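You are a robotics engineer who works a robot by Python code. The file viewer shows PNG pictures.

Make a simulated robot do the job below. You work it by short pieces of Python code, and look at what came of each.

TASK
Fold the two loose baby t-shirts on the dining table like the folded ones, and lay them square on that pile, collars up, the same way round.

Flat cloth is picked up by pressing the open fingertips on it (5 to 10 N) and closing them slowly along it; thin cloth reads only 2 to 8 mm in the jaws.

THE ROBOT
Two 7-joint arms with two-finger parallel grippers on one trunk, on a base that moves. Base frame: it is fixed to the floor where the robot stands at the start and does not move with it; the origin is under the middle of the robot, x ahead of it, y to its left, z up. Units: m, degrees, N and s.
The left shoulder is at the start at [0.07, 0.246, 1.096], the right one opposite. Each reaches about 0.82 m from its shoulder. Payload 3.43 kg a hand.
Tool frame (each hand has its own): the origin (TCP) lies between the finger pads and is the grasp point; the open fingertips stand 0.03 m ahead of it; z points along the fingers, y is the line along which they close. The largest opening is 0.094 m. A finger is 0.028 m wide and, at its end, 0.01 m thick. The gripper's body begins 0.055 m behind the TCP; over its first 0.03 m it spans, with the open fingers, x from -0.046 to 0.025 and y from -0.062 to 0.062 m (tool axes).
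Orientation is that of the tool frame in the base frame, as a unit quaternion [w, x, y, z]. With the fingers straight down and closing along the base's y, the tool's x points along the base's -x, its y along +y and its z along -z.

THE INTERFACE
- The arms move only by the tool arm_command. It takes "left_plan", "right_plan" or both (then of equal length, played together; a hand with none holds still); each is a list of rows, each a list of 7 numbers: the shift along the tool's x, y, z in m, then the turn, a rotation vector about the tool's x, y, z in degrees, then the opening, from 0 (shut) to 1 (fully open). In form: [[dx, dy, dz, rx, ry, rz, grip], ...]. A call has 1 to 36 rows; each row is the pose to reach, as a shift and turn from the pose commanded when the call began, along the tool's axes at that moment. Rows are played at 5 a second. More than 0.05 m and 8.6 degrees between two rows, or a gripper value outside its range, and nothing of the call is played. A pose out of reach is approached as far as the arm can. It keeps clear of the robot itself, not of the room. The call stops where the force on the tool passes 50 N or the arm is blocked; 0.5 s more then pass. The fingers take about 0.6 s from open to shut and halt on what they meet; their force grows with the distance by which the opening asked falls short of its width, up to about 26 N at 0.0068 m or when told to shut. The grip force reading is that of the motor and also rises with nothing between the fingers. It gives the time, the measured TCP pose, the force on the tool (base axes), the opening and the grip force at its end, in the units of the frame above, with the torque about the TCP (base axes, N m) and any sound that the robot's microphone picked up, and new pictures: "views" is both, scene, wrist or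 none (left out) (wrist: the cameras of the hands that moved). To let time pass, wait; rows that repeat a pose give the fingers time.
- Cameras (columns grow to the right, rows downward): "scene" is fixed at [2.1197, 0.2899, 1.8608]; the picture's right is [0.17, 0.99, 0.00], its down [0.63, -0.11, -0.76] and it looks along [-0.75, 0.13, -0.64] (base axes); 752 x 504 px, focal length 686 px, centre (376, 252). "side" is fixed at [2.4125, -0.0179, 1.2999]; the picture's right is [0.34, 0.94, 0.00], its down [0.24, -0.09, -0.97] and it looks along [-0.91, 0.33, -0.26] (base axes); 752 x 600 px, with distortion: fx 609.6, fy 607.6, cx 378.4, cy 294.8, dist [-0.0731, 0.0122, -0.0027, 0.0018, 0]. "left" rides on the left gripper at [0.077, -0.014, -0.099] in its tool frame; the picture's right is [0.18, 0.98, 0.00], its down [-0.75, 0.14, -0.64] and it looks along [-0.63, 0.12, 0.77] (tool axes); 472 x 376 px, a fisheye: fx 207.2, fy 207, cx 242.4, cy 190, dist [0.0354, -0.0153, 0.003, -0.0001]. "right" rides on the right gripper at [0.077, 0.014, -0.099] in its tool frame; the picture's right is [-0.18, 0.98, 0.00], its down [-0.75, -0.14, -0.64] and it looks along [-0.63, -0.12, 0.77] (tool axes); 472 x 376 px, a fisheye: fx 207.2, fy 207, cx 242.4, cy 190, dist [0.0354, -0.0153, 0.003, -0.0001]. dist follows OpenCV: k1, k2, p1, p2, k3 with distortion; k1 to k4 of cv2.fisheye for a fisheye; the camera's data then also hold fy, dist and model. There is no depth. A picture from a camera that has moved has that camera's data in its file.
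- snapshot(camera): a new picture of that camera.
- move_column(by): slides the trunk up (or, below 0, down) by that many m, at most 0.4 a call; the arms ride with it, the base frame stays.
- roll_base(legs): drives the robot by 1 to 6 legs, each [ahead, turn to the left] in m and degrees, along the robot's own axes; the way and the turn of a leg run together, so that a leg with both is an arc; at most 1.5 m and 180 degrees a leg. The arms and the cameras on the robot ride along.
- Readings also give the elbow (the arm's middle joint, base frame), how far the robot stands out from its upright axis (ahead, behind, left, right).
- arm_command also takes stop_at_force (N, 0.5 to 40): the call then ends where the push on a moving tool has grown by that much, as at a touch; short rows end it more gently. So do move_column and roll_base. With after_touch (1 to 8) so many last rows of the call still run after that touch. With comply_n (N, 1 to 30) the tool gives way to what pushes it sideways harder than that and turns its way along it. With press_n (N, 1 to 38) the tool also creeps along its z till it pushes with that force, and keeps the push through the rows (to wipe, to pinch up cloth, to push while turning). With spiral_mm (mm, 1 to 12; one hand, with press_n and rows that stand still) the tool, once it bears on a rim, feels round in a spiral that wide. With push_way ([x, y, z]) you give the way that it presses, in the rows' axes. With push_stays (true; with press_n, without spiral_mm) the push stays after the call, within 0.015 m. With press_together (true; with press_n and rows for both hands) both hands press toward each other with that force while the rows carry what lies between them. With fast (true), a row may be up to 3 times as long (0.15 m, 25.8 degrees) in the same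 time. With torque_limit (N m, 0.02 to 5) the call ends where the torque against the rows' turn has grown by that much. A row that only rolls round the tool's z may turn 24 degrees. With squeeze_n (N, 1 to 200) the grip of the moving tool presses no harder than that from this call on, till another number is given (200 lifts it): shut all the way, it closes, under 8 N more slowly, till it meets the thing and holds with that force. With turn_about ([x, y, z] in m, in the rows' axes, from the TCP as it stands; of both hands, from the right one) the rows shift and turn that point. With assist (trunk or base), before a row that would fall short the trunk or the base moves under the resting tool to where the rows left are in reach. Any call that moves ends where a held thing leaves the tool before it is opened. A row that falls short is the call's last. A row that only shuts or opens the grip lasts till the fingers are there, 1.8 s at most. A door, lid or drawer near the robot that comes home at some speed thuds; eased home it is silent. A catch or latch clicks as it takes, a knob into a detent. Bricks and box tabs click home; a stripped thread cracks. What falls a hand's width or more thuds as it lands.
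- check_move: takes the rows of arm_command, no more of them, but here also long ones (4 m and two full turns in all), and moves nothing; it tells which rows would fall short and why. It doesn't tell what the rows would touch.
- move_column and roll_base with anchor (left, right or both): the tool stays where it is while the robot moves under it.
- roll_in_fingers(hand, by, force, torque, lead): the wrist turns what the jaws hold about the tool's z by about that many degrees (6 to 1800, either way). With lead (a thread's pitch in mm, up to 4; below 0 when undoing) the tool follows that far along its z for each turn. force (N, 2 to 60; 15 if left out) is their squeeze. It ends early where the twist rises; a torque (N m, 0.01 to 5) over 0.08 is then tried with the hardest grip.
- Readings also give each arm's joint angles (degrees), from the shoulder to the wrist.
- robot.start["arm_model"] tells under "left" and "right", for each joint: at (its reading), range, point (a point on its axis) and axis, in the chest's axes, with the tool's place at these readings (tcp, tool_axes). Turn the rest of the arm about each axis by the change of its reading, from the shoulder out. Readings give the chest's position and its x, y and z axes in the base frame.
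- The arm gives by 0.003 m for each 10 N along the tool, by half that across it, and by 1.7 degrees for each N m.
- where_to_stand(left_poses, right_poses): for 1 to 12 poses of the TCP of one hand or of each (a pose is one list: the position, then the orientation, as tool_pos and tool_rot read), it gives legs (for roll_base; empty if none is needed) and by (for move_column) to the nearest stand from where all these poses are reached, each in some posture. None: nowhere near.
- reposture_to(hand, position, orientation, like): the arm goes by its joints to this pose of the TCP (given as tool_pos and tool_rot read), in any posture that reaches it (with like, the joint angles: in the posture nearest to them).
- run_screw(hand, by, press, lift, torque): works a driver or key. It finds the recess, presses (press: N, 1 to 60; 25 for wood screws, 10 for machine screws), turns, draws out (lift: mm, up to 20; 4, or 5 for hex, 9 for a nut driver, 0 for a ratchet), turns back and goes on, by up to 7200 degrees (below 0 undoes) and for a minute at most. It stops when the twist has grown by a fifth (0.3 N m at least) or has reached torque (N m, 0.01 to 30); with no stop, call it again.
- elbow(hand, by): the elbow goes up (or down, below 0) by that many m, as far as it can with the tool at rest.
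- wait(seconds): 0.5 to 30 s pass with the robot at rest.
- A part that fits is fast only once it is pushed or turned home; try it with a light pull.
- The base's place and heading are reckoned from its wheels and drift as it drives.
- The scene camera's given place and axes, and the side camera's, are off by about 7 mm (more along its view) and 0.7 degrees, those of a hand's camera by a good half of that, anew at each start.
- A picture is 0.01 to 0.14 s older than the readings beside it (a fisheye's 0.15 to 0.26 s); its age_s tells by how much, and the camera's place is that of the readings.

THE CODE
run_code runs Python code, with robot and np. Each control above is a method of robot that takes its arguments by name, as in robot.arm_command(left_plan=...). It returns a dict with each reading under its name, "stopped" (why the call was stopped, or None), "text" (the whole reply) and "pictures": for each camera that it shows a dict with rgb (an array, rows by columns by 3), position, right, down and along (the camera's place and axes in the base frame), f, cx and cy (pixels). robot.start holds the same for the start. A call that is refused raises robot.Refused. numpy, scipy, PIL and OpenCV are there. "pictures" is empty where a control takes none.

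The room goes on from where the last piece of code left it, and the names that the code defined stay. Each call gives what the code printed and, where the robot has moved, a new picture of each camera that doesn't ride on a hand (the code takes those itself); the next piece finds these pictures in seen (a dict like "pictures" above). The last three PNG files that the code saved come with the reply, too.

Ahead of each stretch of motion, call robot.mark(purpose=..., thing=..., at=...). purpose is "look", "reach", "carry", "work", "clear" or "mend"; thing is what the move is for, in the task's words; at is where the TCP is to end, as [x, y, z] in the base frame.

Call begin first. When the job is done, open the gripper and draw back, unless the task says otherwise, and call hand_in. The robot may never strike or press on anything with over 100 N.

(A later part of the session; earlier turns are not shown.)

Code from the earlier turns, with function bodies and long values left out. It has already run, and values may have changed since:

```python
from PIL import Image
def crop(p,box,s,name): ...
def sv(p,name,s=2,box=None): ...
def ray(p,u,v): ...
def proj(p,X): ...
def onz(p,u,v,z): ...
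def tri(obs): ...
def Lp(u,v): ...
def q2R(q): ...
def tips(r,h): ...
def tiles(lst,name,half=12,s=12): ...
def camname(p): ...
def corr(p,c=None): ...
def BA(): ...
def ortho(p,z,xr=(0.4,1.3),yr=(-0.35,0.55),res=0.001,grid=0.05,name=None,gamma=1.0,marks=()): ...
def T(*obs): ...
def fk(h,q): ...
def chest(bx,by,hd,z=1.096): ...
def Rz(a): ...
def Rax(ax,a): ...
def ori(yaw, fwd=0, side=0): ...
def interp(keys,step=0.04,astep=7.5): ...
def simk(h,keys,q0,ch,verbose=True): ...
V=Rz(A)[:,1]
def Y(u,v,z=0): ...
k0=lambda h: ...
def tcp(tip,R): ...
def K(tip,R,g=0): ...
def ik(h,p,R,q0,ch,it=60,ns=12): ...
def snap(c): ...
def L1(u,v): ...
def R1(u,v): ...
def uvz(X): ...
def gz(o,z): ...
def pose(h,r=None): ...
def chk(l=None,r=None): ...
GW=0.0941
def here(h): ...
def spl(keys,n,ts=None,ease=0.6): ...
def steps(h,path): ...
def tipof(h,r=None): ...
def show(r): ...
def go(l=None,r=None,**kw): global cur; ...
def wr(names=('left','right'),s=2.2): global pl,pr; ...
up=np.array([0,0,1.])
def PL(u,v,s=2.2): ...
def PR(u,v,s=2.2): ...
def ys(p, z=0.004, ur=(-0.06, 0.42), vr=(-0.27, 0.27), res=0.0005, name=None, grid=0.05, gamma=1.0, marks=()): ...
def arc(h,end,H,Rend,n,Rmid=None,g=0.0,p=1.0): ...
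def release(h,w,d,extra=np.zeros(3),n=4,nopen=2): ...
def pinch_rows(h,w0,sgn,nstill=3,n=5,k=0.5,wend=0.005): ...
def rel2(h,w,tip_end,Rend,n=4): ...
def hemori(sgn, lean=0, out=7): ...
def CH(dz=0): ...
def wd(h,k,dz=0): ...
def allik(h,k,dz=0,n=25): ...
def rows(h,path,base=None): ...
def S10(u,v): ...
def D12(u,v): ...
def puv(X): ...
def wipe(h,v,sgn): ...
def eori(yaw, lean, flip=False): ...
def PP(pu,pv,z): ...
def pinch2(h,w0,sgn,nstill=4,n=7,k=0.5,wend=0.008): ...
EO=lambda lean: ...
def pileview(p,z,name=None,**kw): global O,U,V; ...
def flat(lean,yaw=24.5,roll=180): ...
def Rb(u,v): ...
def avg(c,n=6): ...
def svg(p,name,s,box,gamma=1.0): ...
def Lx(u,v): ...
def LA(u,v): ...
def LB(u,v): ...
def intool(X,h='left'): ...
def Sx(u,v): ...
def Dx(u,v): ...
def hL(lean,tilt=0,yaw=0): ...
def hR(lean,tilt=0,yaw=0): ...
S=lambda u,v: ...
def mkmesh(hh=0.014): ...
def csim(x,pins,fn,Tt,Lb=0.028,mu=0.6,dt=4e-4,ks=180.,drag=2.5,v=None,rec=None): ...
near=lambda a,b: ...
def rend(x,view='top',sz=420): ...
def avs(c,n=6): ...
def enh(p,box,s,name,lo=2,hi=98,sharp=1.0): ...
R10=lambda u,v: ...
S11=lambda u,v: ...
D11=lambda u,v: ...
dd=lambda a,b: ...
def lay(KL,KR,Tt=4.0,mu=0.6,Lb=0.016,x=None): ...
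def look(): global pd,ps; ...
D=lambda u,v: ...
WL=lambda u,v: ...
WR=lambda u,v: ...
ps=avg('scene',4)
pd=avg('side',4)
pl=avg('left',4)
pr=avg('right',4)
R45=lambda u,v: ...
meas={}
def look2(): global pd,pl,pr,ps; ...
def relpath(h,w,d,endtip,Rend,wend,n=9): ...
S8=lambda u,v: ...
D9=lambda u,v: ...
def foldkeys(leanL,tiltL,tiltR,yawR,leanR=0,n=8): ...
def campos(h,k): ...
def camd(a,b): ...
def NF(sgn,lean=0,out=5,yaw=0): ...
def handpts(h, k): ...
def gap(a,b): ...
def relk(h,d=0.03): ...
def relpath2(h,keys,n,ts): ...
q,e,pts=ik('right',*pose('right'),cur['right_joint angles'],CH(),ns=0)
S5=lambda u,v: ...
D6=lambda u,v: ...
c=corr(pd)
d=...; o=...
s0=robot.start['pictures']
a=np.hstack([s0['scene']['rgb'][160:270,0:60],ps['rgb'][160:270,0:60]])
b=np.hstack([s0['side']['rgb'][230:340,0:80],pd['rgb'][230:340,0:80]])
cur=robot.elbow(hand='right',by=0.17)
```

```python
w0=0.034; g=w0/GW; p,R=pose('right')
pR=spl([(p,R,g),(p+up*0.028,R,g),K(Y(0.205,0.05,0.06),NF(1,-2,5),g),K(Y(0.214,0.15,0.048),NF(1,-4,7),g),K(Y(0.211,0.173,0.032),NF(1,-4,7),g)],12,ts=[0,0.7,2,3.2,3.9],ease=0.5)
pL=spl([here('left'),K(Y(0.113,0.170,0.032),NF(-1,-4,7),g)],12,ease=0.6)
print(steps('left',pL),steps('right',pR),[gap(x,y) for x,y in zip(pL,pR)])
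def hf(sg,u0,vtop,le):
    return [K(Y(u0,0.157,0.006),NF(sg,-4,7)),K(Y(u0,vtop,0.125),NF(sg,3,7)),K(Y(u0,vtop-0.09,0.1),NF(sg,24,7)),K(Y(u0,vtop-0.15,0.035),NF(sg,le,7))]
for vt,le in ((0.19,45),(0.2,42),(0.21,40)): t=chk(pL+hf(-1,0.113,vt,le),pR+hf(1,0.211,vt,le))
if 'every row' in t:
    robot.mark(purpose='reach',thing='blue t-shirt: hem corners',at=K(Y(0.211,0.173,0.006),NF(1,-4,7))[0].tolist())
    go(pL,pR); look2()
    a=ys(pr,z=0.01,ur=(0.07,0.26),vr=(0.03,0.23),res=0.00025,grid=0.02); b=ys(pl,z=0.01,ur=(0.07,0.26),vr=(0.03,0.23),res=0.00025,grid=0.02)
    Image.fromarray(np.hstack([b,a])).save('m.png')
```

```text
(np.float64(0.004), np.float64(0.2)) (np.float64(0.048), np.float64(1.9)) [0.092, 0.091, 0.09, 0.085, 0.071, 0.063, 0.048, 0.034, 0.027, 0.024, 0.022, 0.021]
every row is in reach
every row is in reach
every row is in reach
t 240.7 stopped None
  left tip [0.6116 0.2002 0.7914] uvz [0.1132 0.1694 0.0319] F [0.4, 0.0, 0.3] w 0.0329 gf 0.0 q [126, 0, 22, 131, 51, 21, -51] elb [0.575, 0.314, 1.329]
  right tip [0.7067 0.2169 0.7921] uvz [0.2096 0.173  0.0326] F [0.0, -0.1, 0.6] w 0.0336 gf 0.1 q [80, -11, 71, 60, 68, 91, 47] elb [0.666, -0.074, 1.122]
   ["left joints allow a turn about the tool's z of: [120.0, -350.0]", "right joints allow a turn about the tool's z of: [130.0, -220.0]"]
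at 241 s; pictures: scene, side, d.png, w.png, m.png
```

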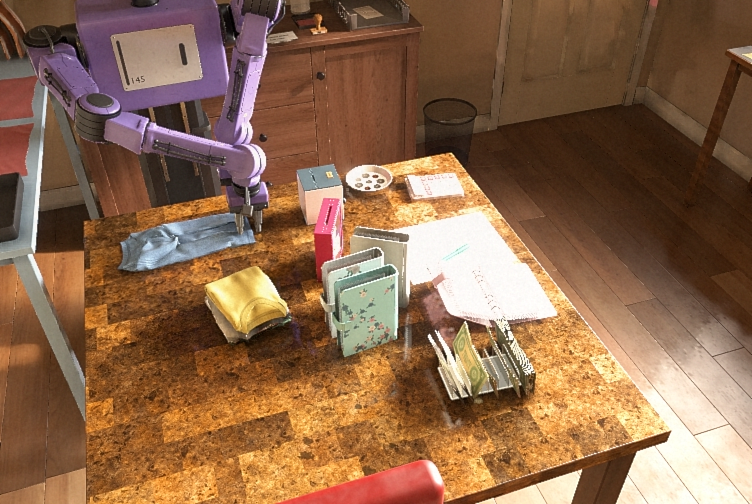

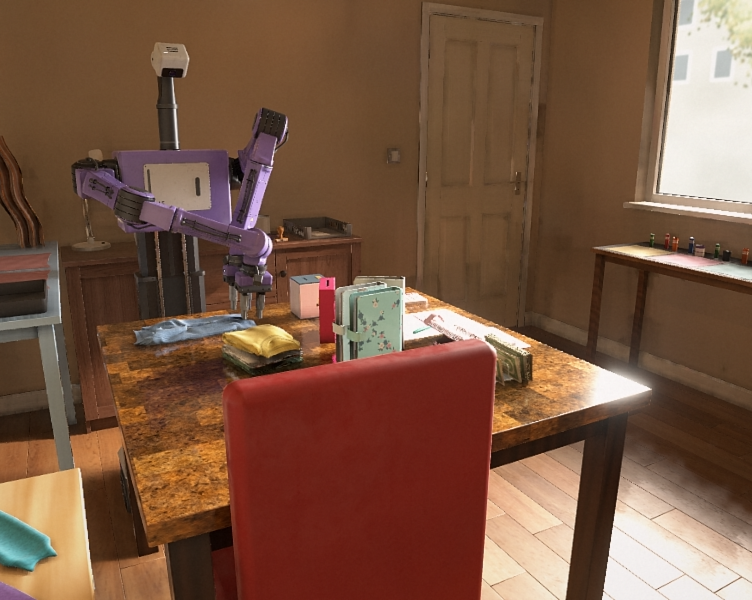

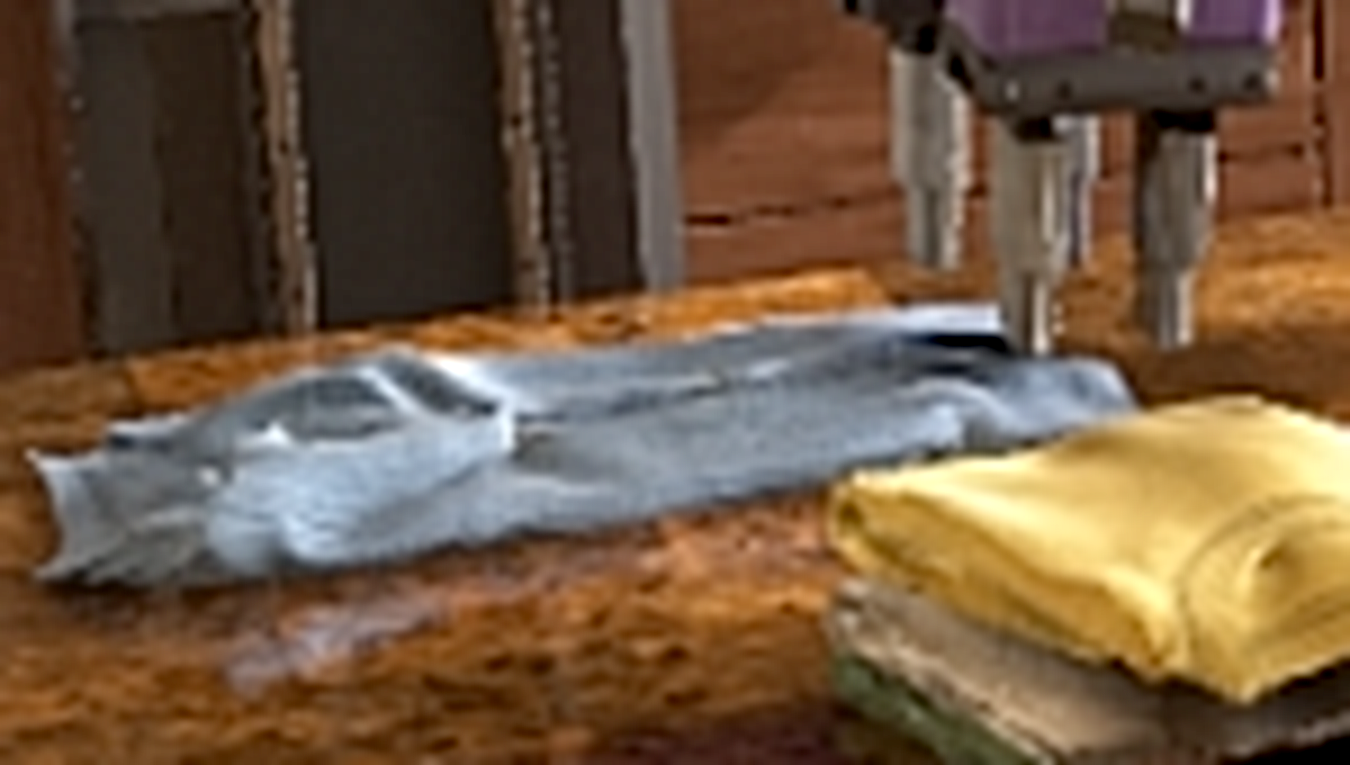

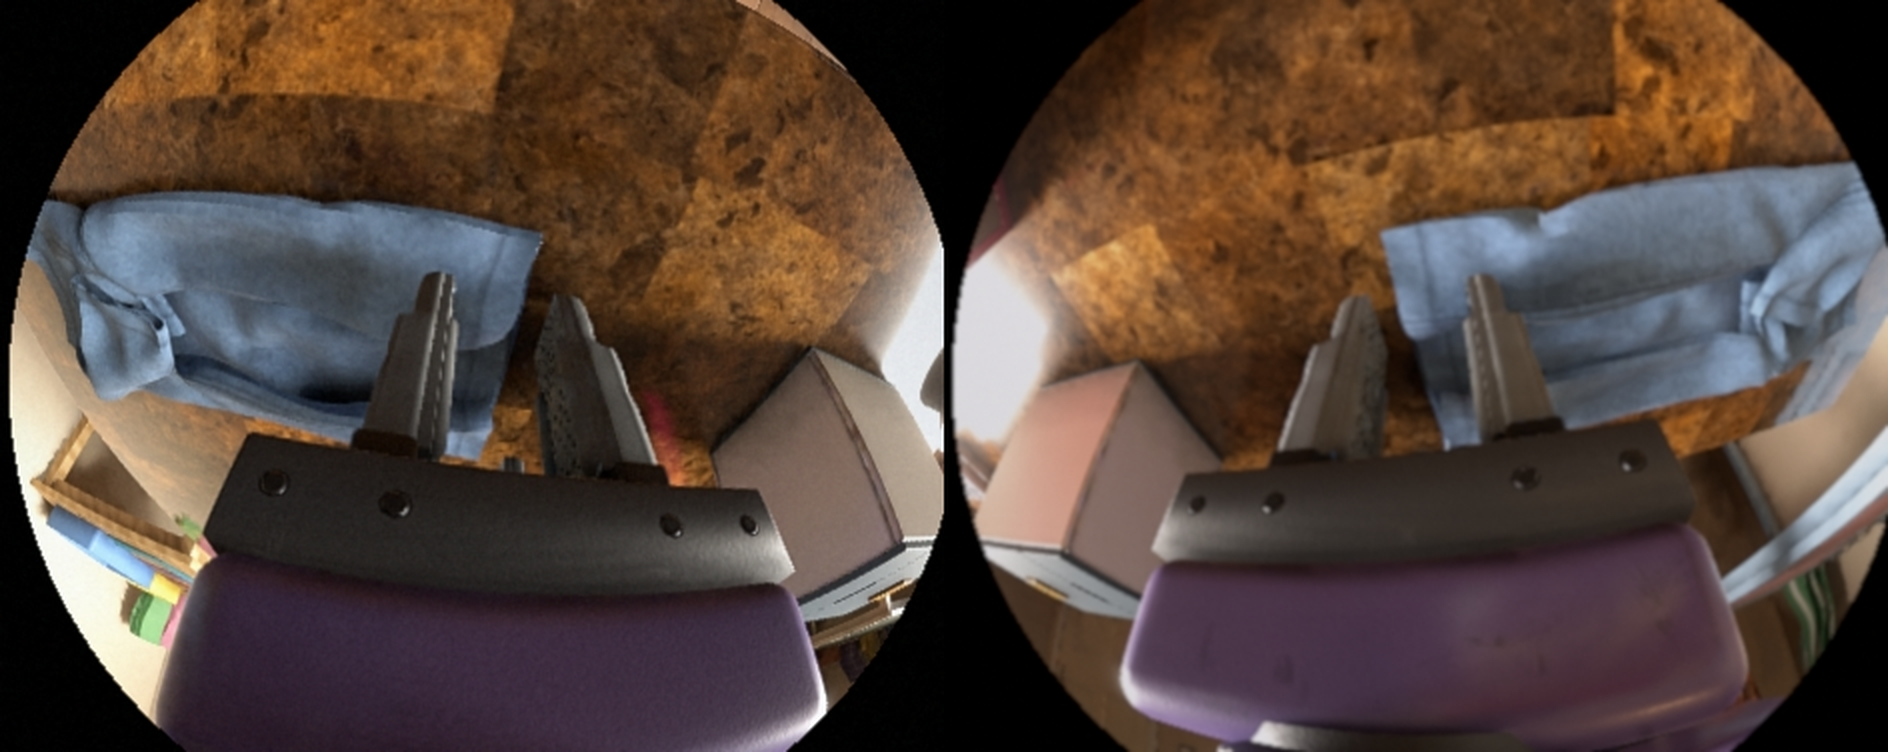

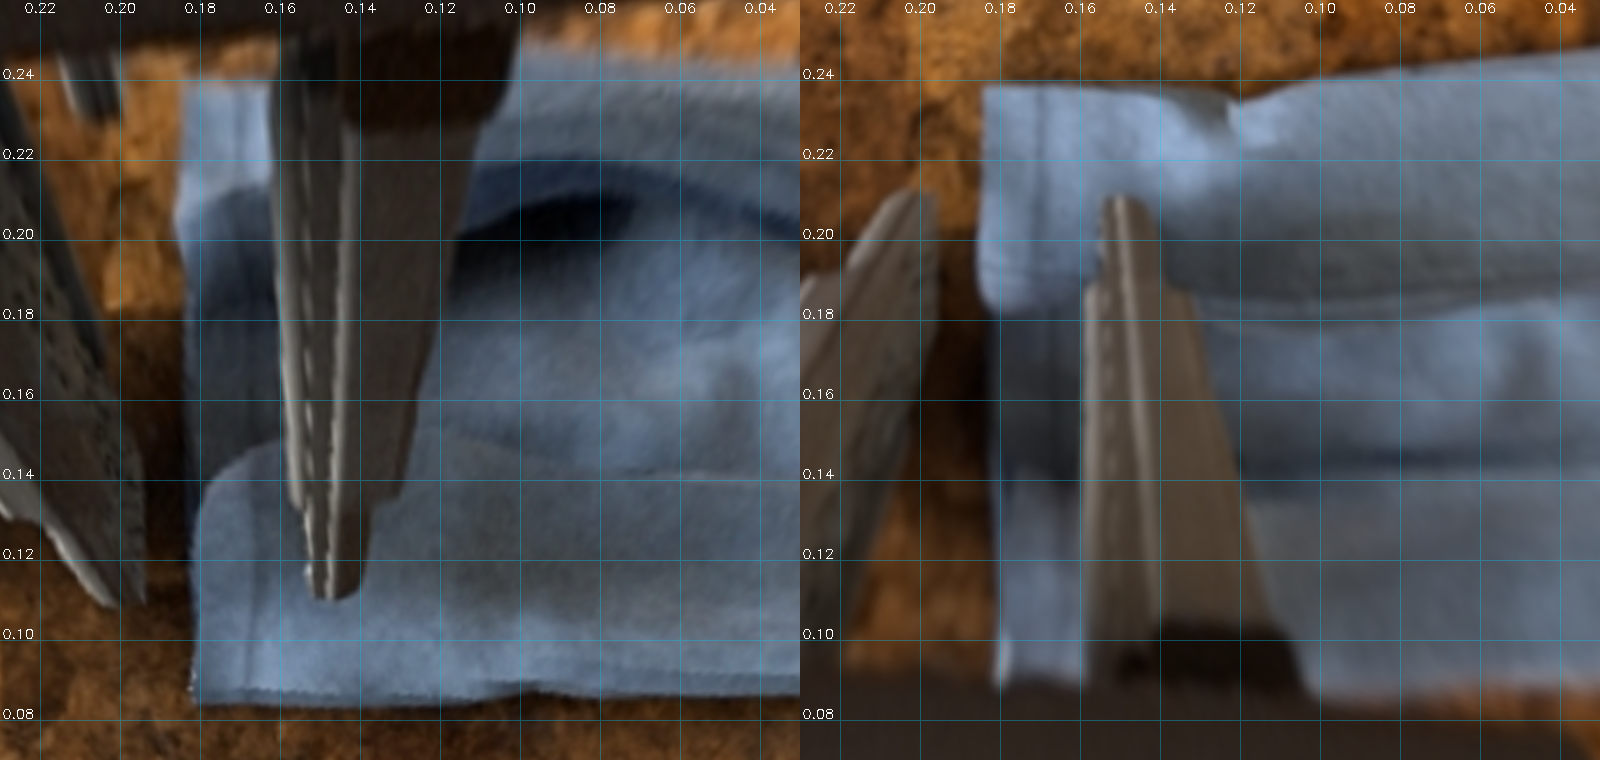

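```python
pL=spl([here('left'),K(Y(0.113,0.170,0.011),NF(-1,-4,7),g)],3,ease=0.4); pR=spl([here('right'),K(Y(0.211,0.1725,0.011),NF(1,-4,7),g)],3,ease=0.4)
go(pL,pR)
print(pose('left')[1][:,1]@V,pose('right')[1][:,1]@V)
pL=pinch_rows('left',0.033,-1); pR=pinch_rows('right',0.0336,+1)
robot.mark(purpose='work',thing='blue t-shirt: pinch the hem',at=pR[-1][0].tolist())
go(pL,pR,press_n=6.5); look2()
```

```text
t 241.8 stopped None
  left tip [0.6118 0.2014 0.7708] uvz [0.1135 0.1706 0.0113] F [0.5, 0.2, 0.2] w 0.0329 gf 0.1 q [120, 2, 22, 128, 45, 25, -50] elb [0.586, 0.326, 1.305]
  right tip [0.7084 0.2167 0.7698] uvz [0.2113 0.1726 0.0103] F [0.0, 0.2, 0.8] w 0.0336 gf 0.0 q [77, -12, 70, 57, 68, 89, 47] elb [0.659, -0.07, 1.108]
   ["left joints allow a turn about the tool's z of: [110.0, -350.0]", "right joints allow a turn about the tool's z of: [130.0, -220.0]"]
0.9974579990646157 -0.9976342501637314
t 248.9 stopped None
  left tip [0.6141 0.1864 0.7642] uvz [0.1137 0.1554 0.0047] F [1.2, 1.7, 5.9] w 0.0042 gf 26.1 q [119, 0, 23, 126, 46, 25, -49] elb [0.5909, 0.314, 1.297]
  right tip [0.7089 0.2021 0.765 ] uvz [0.2098 0.1581 0.0055] F [0.2, 1.0, 7.4] w 0.0046 gf 7.9 q [77, -9, 70, 61, 67, 88, 48] elb [0.667, -0.085, 1.107]
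   ["left joints allow a turn about the tool's z of: [90.0, -350.0]", "right joints allow a turn about the tool's z of: [130.0, -220.0]"]
at 249 s; pictures: scene, side, s.png, d.png, w.png
```

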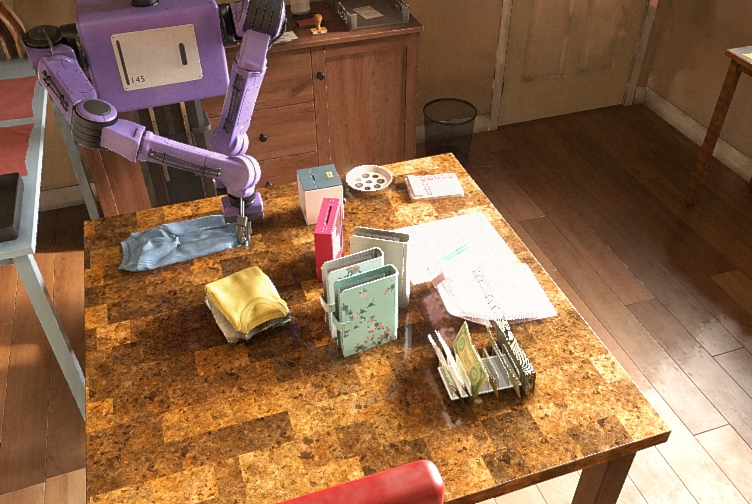

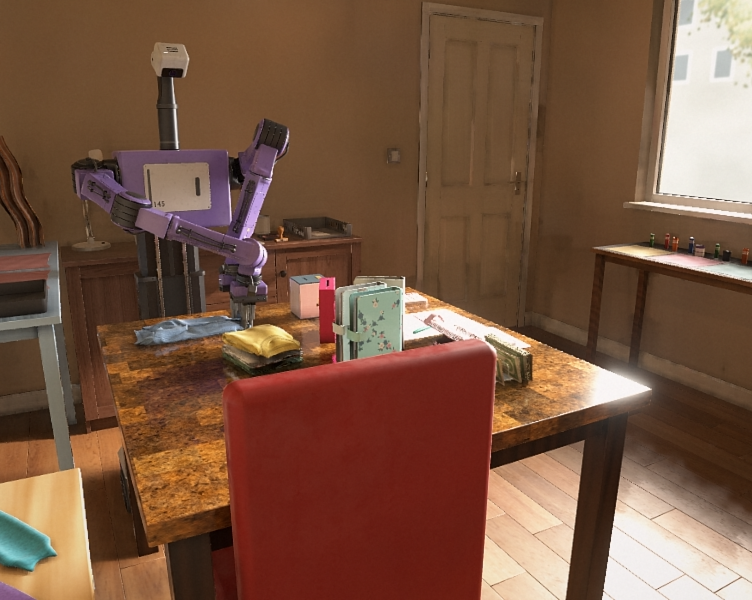

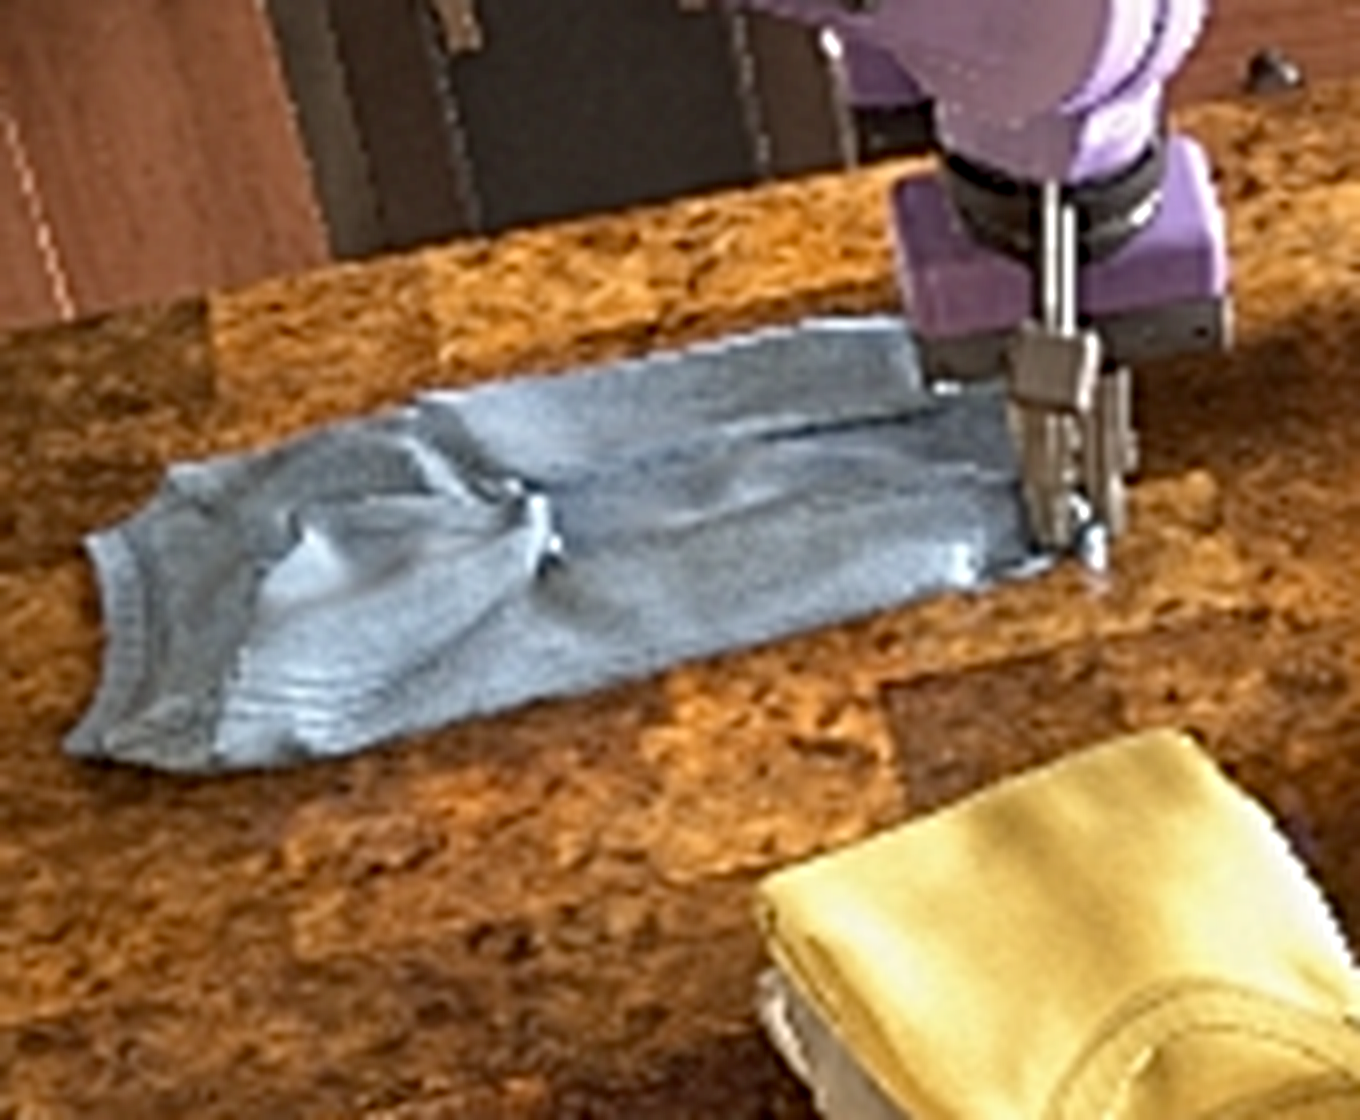

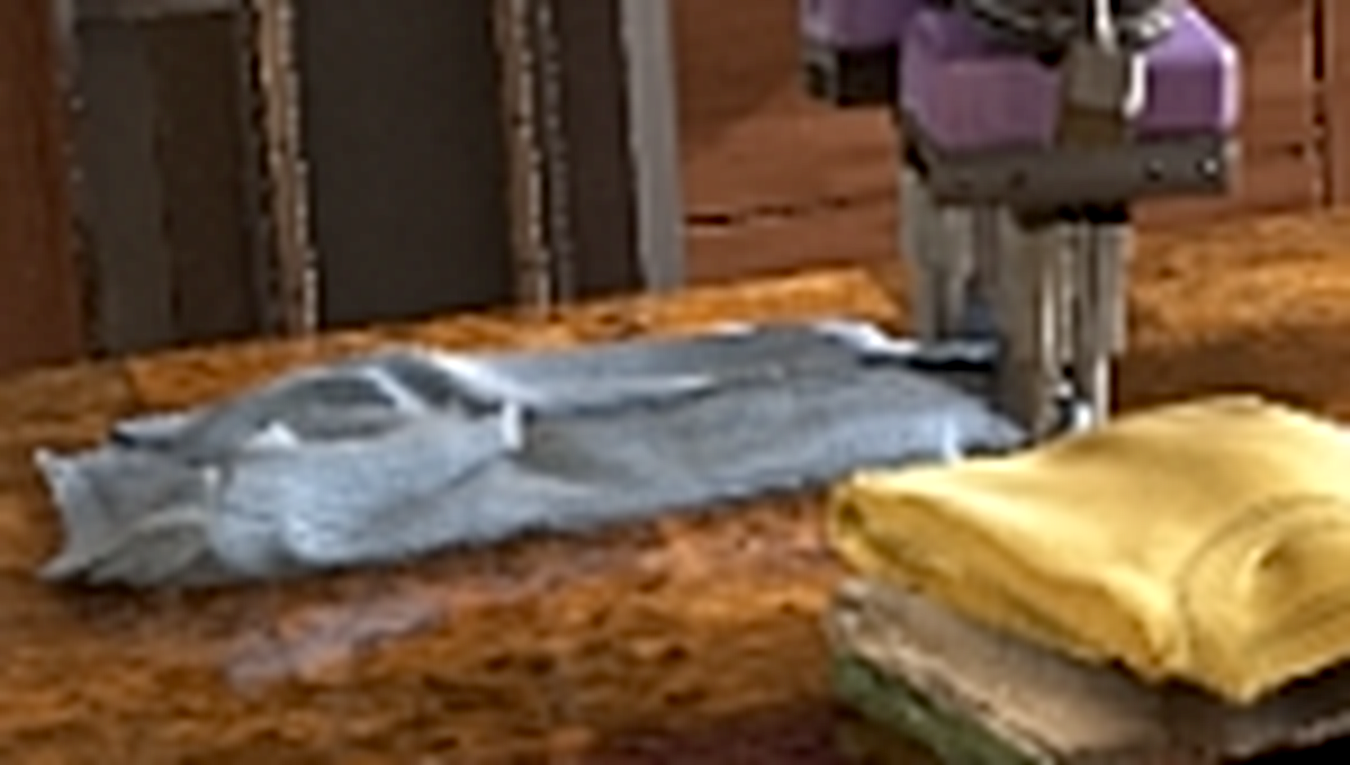

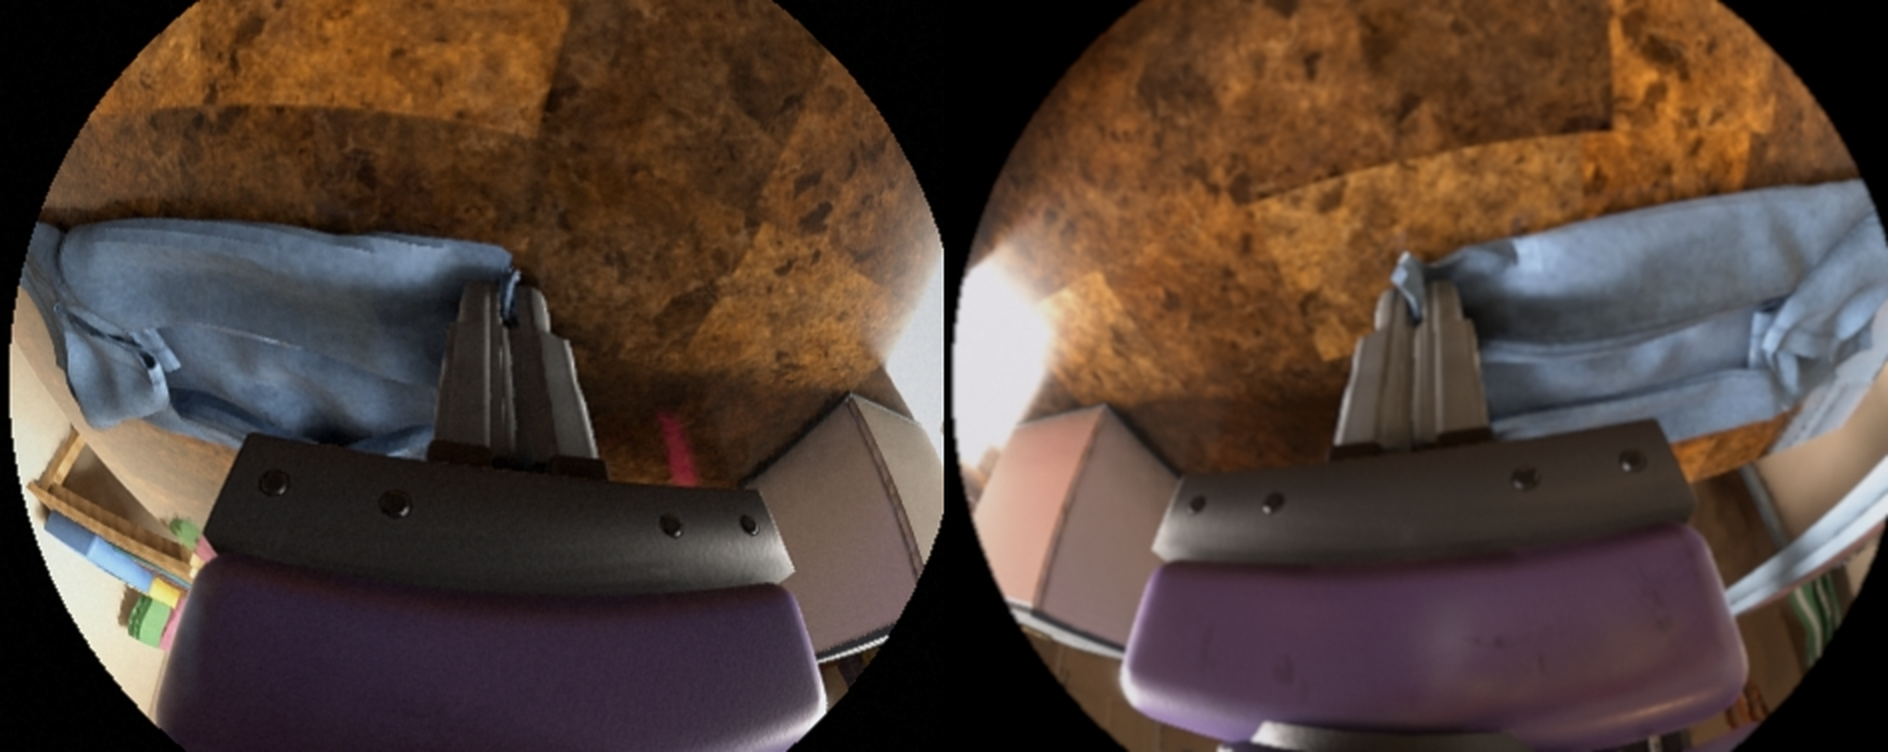

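```python
def HK(du,v,z,lean,dv=0.0): return K(Y(0.1137+du,v-0.0013-dv,z),NF(-1,lean,7)),K(Y(0.2098+du,v+0.0013+dv,z),NF(1,lean,7))
for vt,zt,ln in ((0.2,0.17,-8),(0.21,0.17,-8),(0.22,0.16,-5),(0.2,0.19,-8),(0.19,0.2,-5),(0.23,0.15,0)):
    ks=[HK(0.006,0.175,0.07,-8),HK(0.015,vt,zt,ln),HK(0.015,0.18,0.125,5),HK(0.015,0.1,0.1,24),HK(0.015,0.04,0.035,42),HK(0.015,0.015,0.03,36)]
    print(vt,zt,end=' '); chk([k[0] for k in ks],[k[1] for k in ks])
```

```text
0.2 0.17 every row is in reach
0.21 0.17 every row is in reach
0.22 0.16 every row is in reach
0.2 0.19 every row is in reach
0.19 0.2 every row is in reach
0.23 0.15 every row is in reach
at 249 s; pictures: scene, side
```

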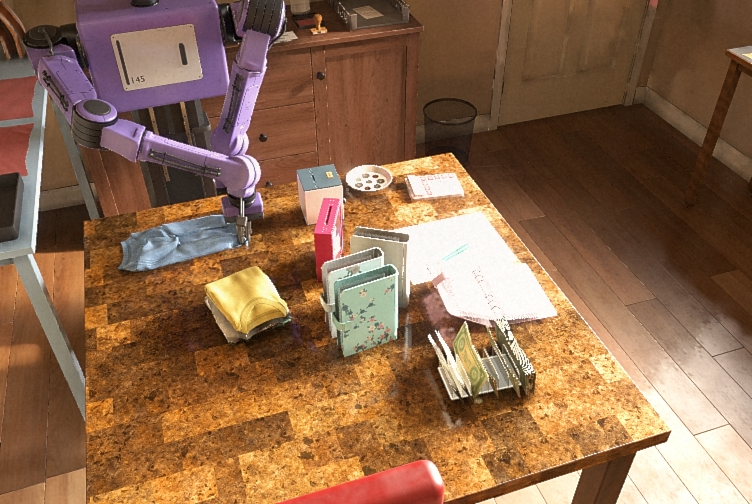

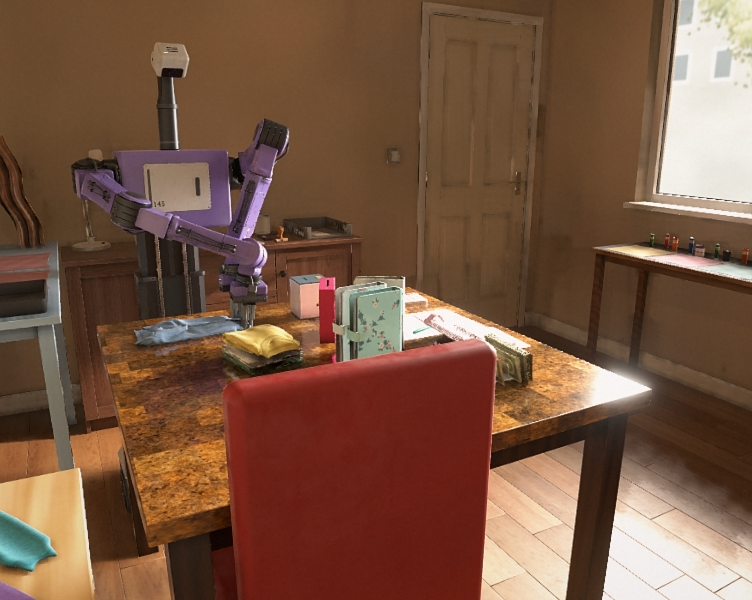

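```python
ks=[HK(0.003,0.168,0.04,-6),HK(0.010,0.197,0.11,-6),HK(0.015,0.22,0.165,-5)]
pL=spl([here('left')]+[k[0] for k in ks],12,ease=0.6); pR=spl([here('right')]+[k[1] for k in ks],12,ease=0.6)
print(steps('left',pL),steps('right',pR),min(gap(x,y) for x,y in zip(pL,pR)))
t=chk(pL,pR)
def look3(sb=(150,150,320,290),db=(160,240,310,355)):
    global ps,pd,pl,pr,S8,D9
    ps=avg('scene',3); pd=avg('side',3); pl=avg('left',3); pr=avg('right',3)
    enh(ps,sb,8,'s.png',sharp=0.4,lo=1,hi=99.5); enh(pd,db,9,'d.png',sharp=0.4,lo=1,hi=99.5)
    S8=lambda u,v:(ps,sb[0]+u/8,sb[1]+v/8); D9=lambda u,v:(pd,db[0]+u/9,db[1]+v/9)
    Image.fromarray(np.hstack([pl['rgb'],pr['rgb']])).resize((1888,752),Image.LANCZOS).save('w.png')
if 'every row' in t:
    robot.mark(purpose='work',thing='blue t-shirt: fold the hem up to the collar',at=HK(0.015,0.04,0.035,42)[1][0].tolist())
    go(pL,pR); look3()
```

```text
(np.float64(0.023), np.float64(0.6)) (np.float64(0.023), np.float64(0.8)) 0.019
every row is in reach
t 251.8 stopped None
  left tip [0.621  0.2519 0.9215] uvz [0.1295 0.2194 0.162 ] F [1.0, -0.2, -0.4] w 0.0038 gf 25.9 q [163, -15, 10, 140, 57, -22, -30] elb [0.447, 0.2211, 1.438]
  right tip [0.7154 0.2668 0.921 ] uvz [0.225  0.2213 0.1615] F [-0.1, 0.1, -0.4] w 0.0042 gf 6.8 q [93, -22, 76, 48, 73, 107, 37] elb [0.643, -0.028, 1.187]
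   ["left joints allow a turn about the tool's z of: [260.0, -20.0]", "right joints allow a turn about the tool's z of: [140.0, -210.0]"]
at 252 s; pictures: scene, side, s.png, d.png, w.png
```

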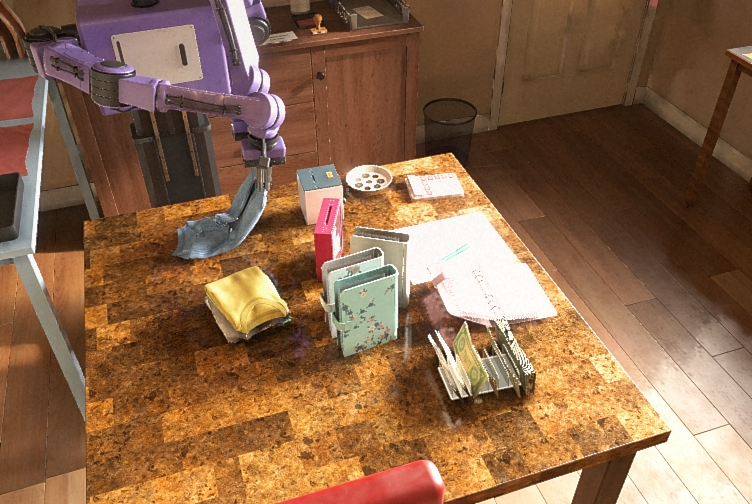

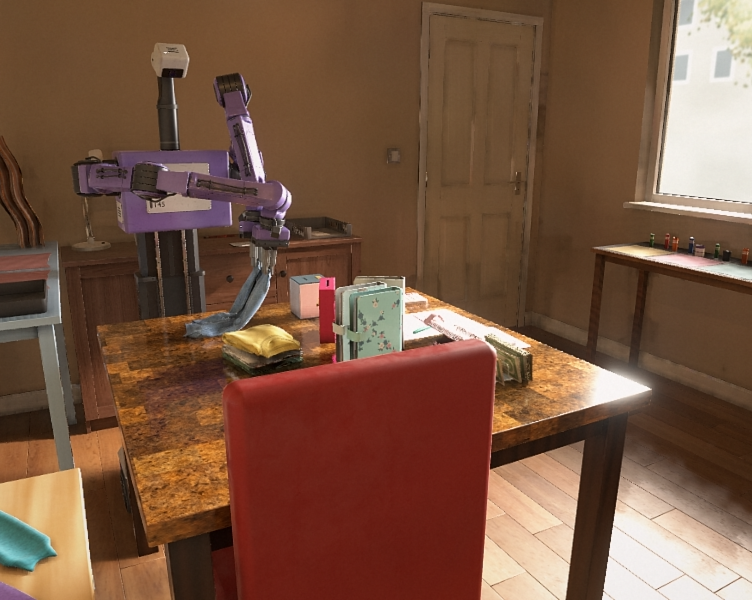

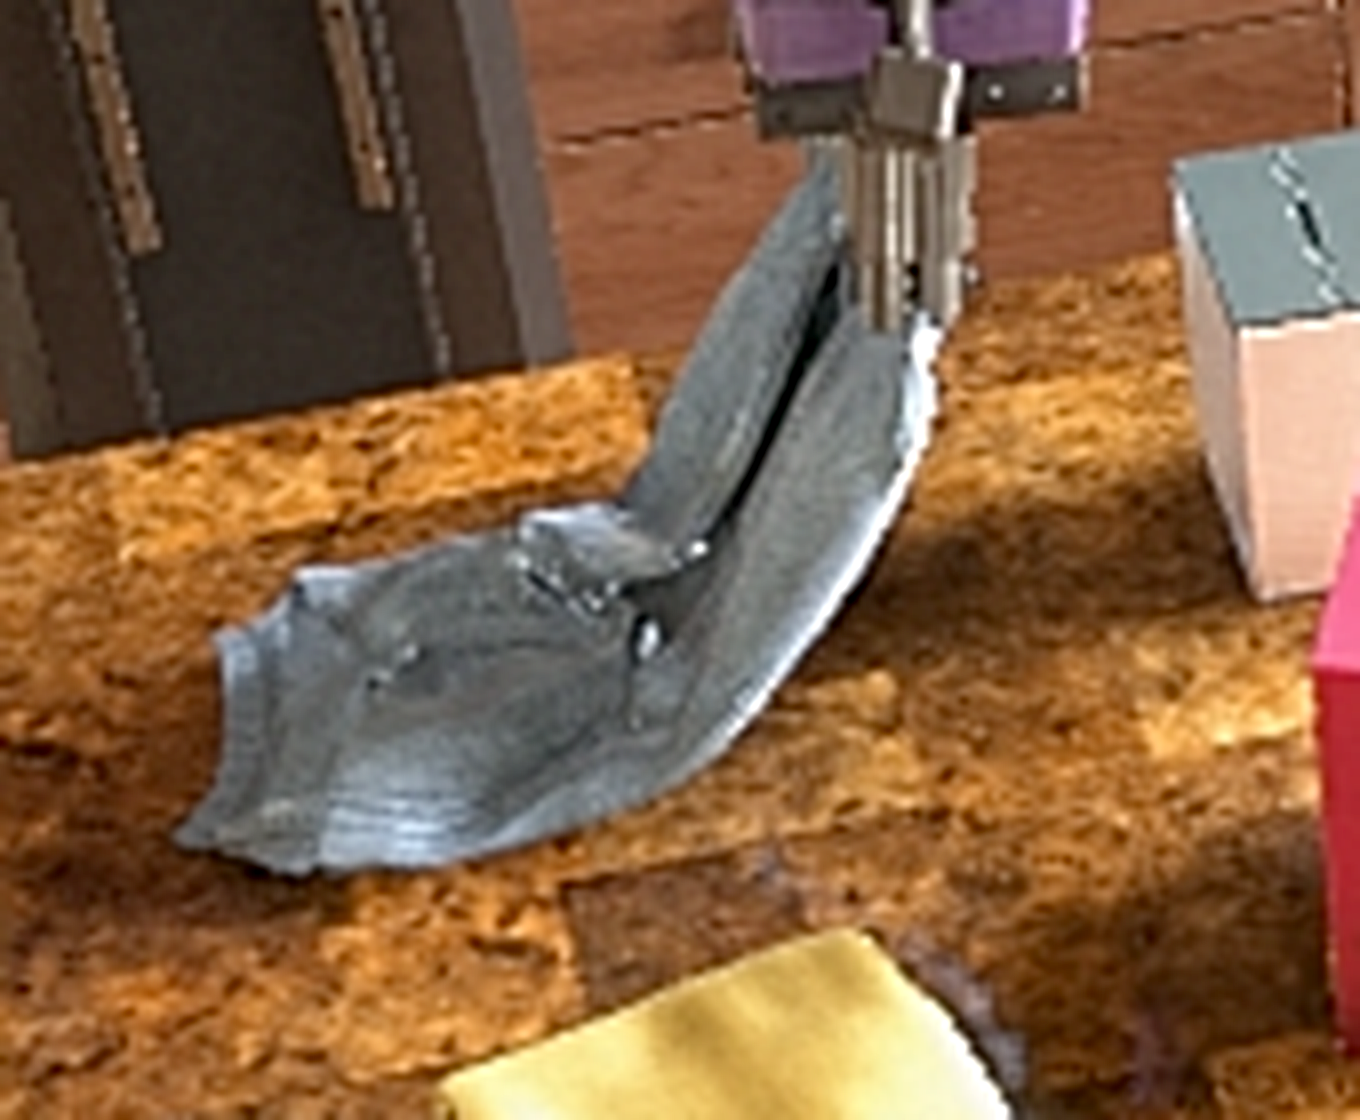

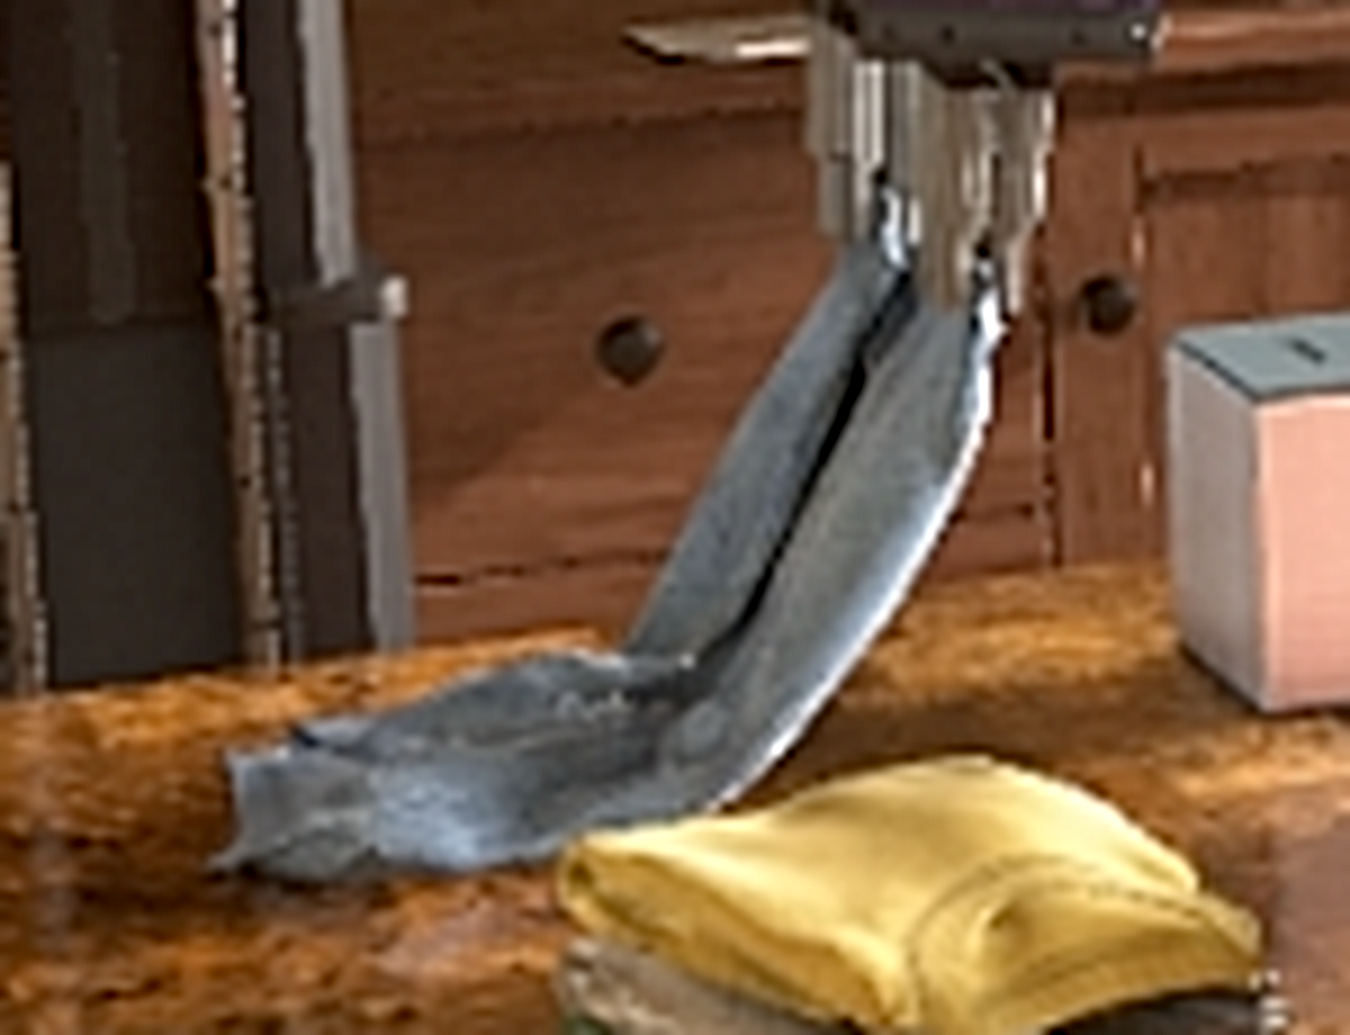

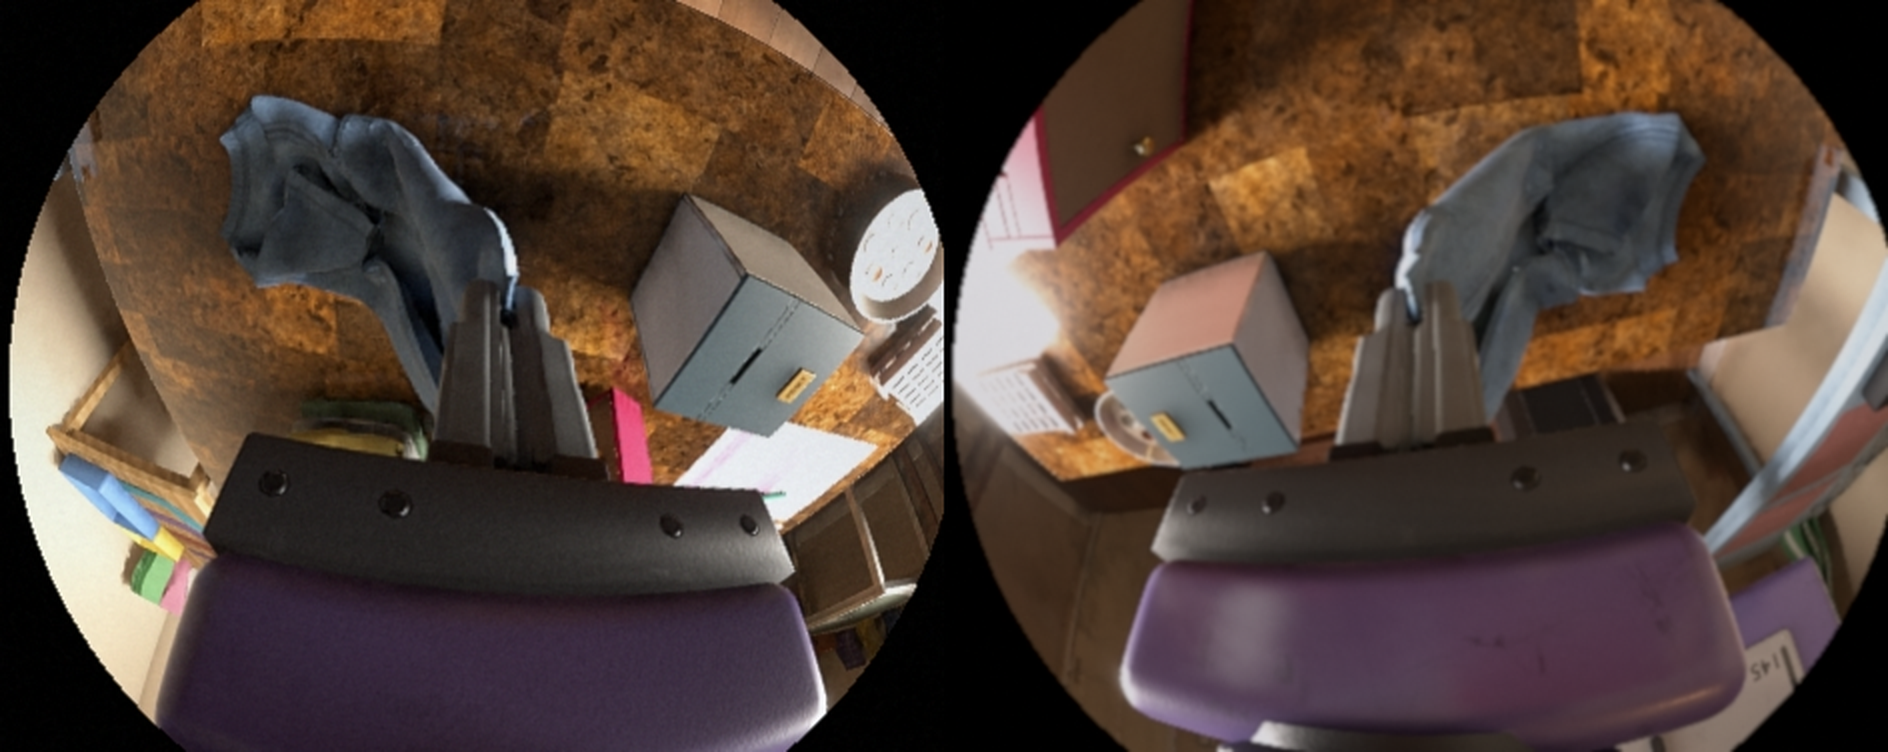

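```python
for n,o in {'collarA':(S8(213,633),D9(225,752),WL(218,137),WR(1676,260)),'collarB':(S8(172,838),D9(212,865),WL(220,233),WR(1705,157)),'shA':(S8(297,570),D9(295,722),WL(254,97),WR(1645,288)),'shB':(S8(315,870),WL(256,287),WR(1678,114)),'pitA':(S8(522,517),WL(345,117))}.items():
    r=T(*o); meas[n]=uvz(r[0]); print(n,meas[n],r[1])
a=ys(pr,z=0.012,ur=(0.07,0.29),vr=(-0.06,0.2),res=0.0003,grid=0.02,gamma=0.7); b=ys(pl,z=0.012,ur=(0.07,0.29),vr=(-0.06,0.2),res=0.0003,grid=0.02,gamma=0.7)
Image.fromarray(np.hstack([b,a])).save('m.png')
```

```text
collarA [ 0.1188 -0.0023  0.0138] [0.0021, 0.0019, 0.004, 0.0042]
collarB [ 0.2113 -0.0243  0.0052] [0.0027, 0.0019, 0.0036, 0.0051]
shA [0.0895 0.027  0.0106] [0.0027, 0.0012, 0.0033, 0.0056]
shB [0.2535 0.0156 0.0165] [0.0013, 0.0019, 0.0023]
pitA [0.0961 0.1038 0.0214] [0.0006, 0.0006]
at 252 s; pictures: m.png
```

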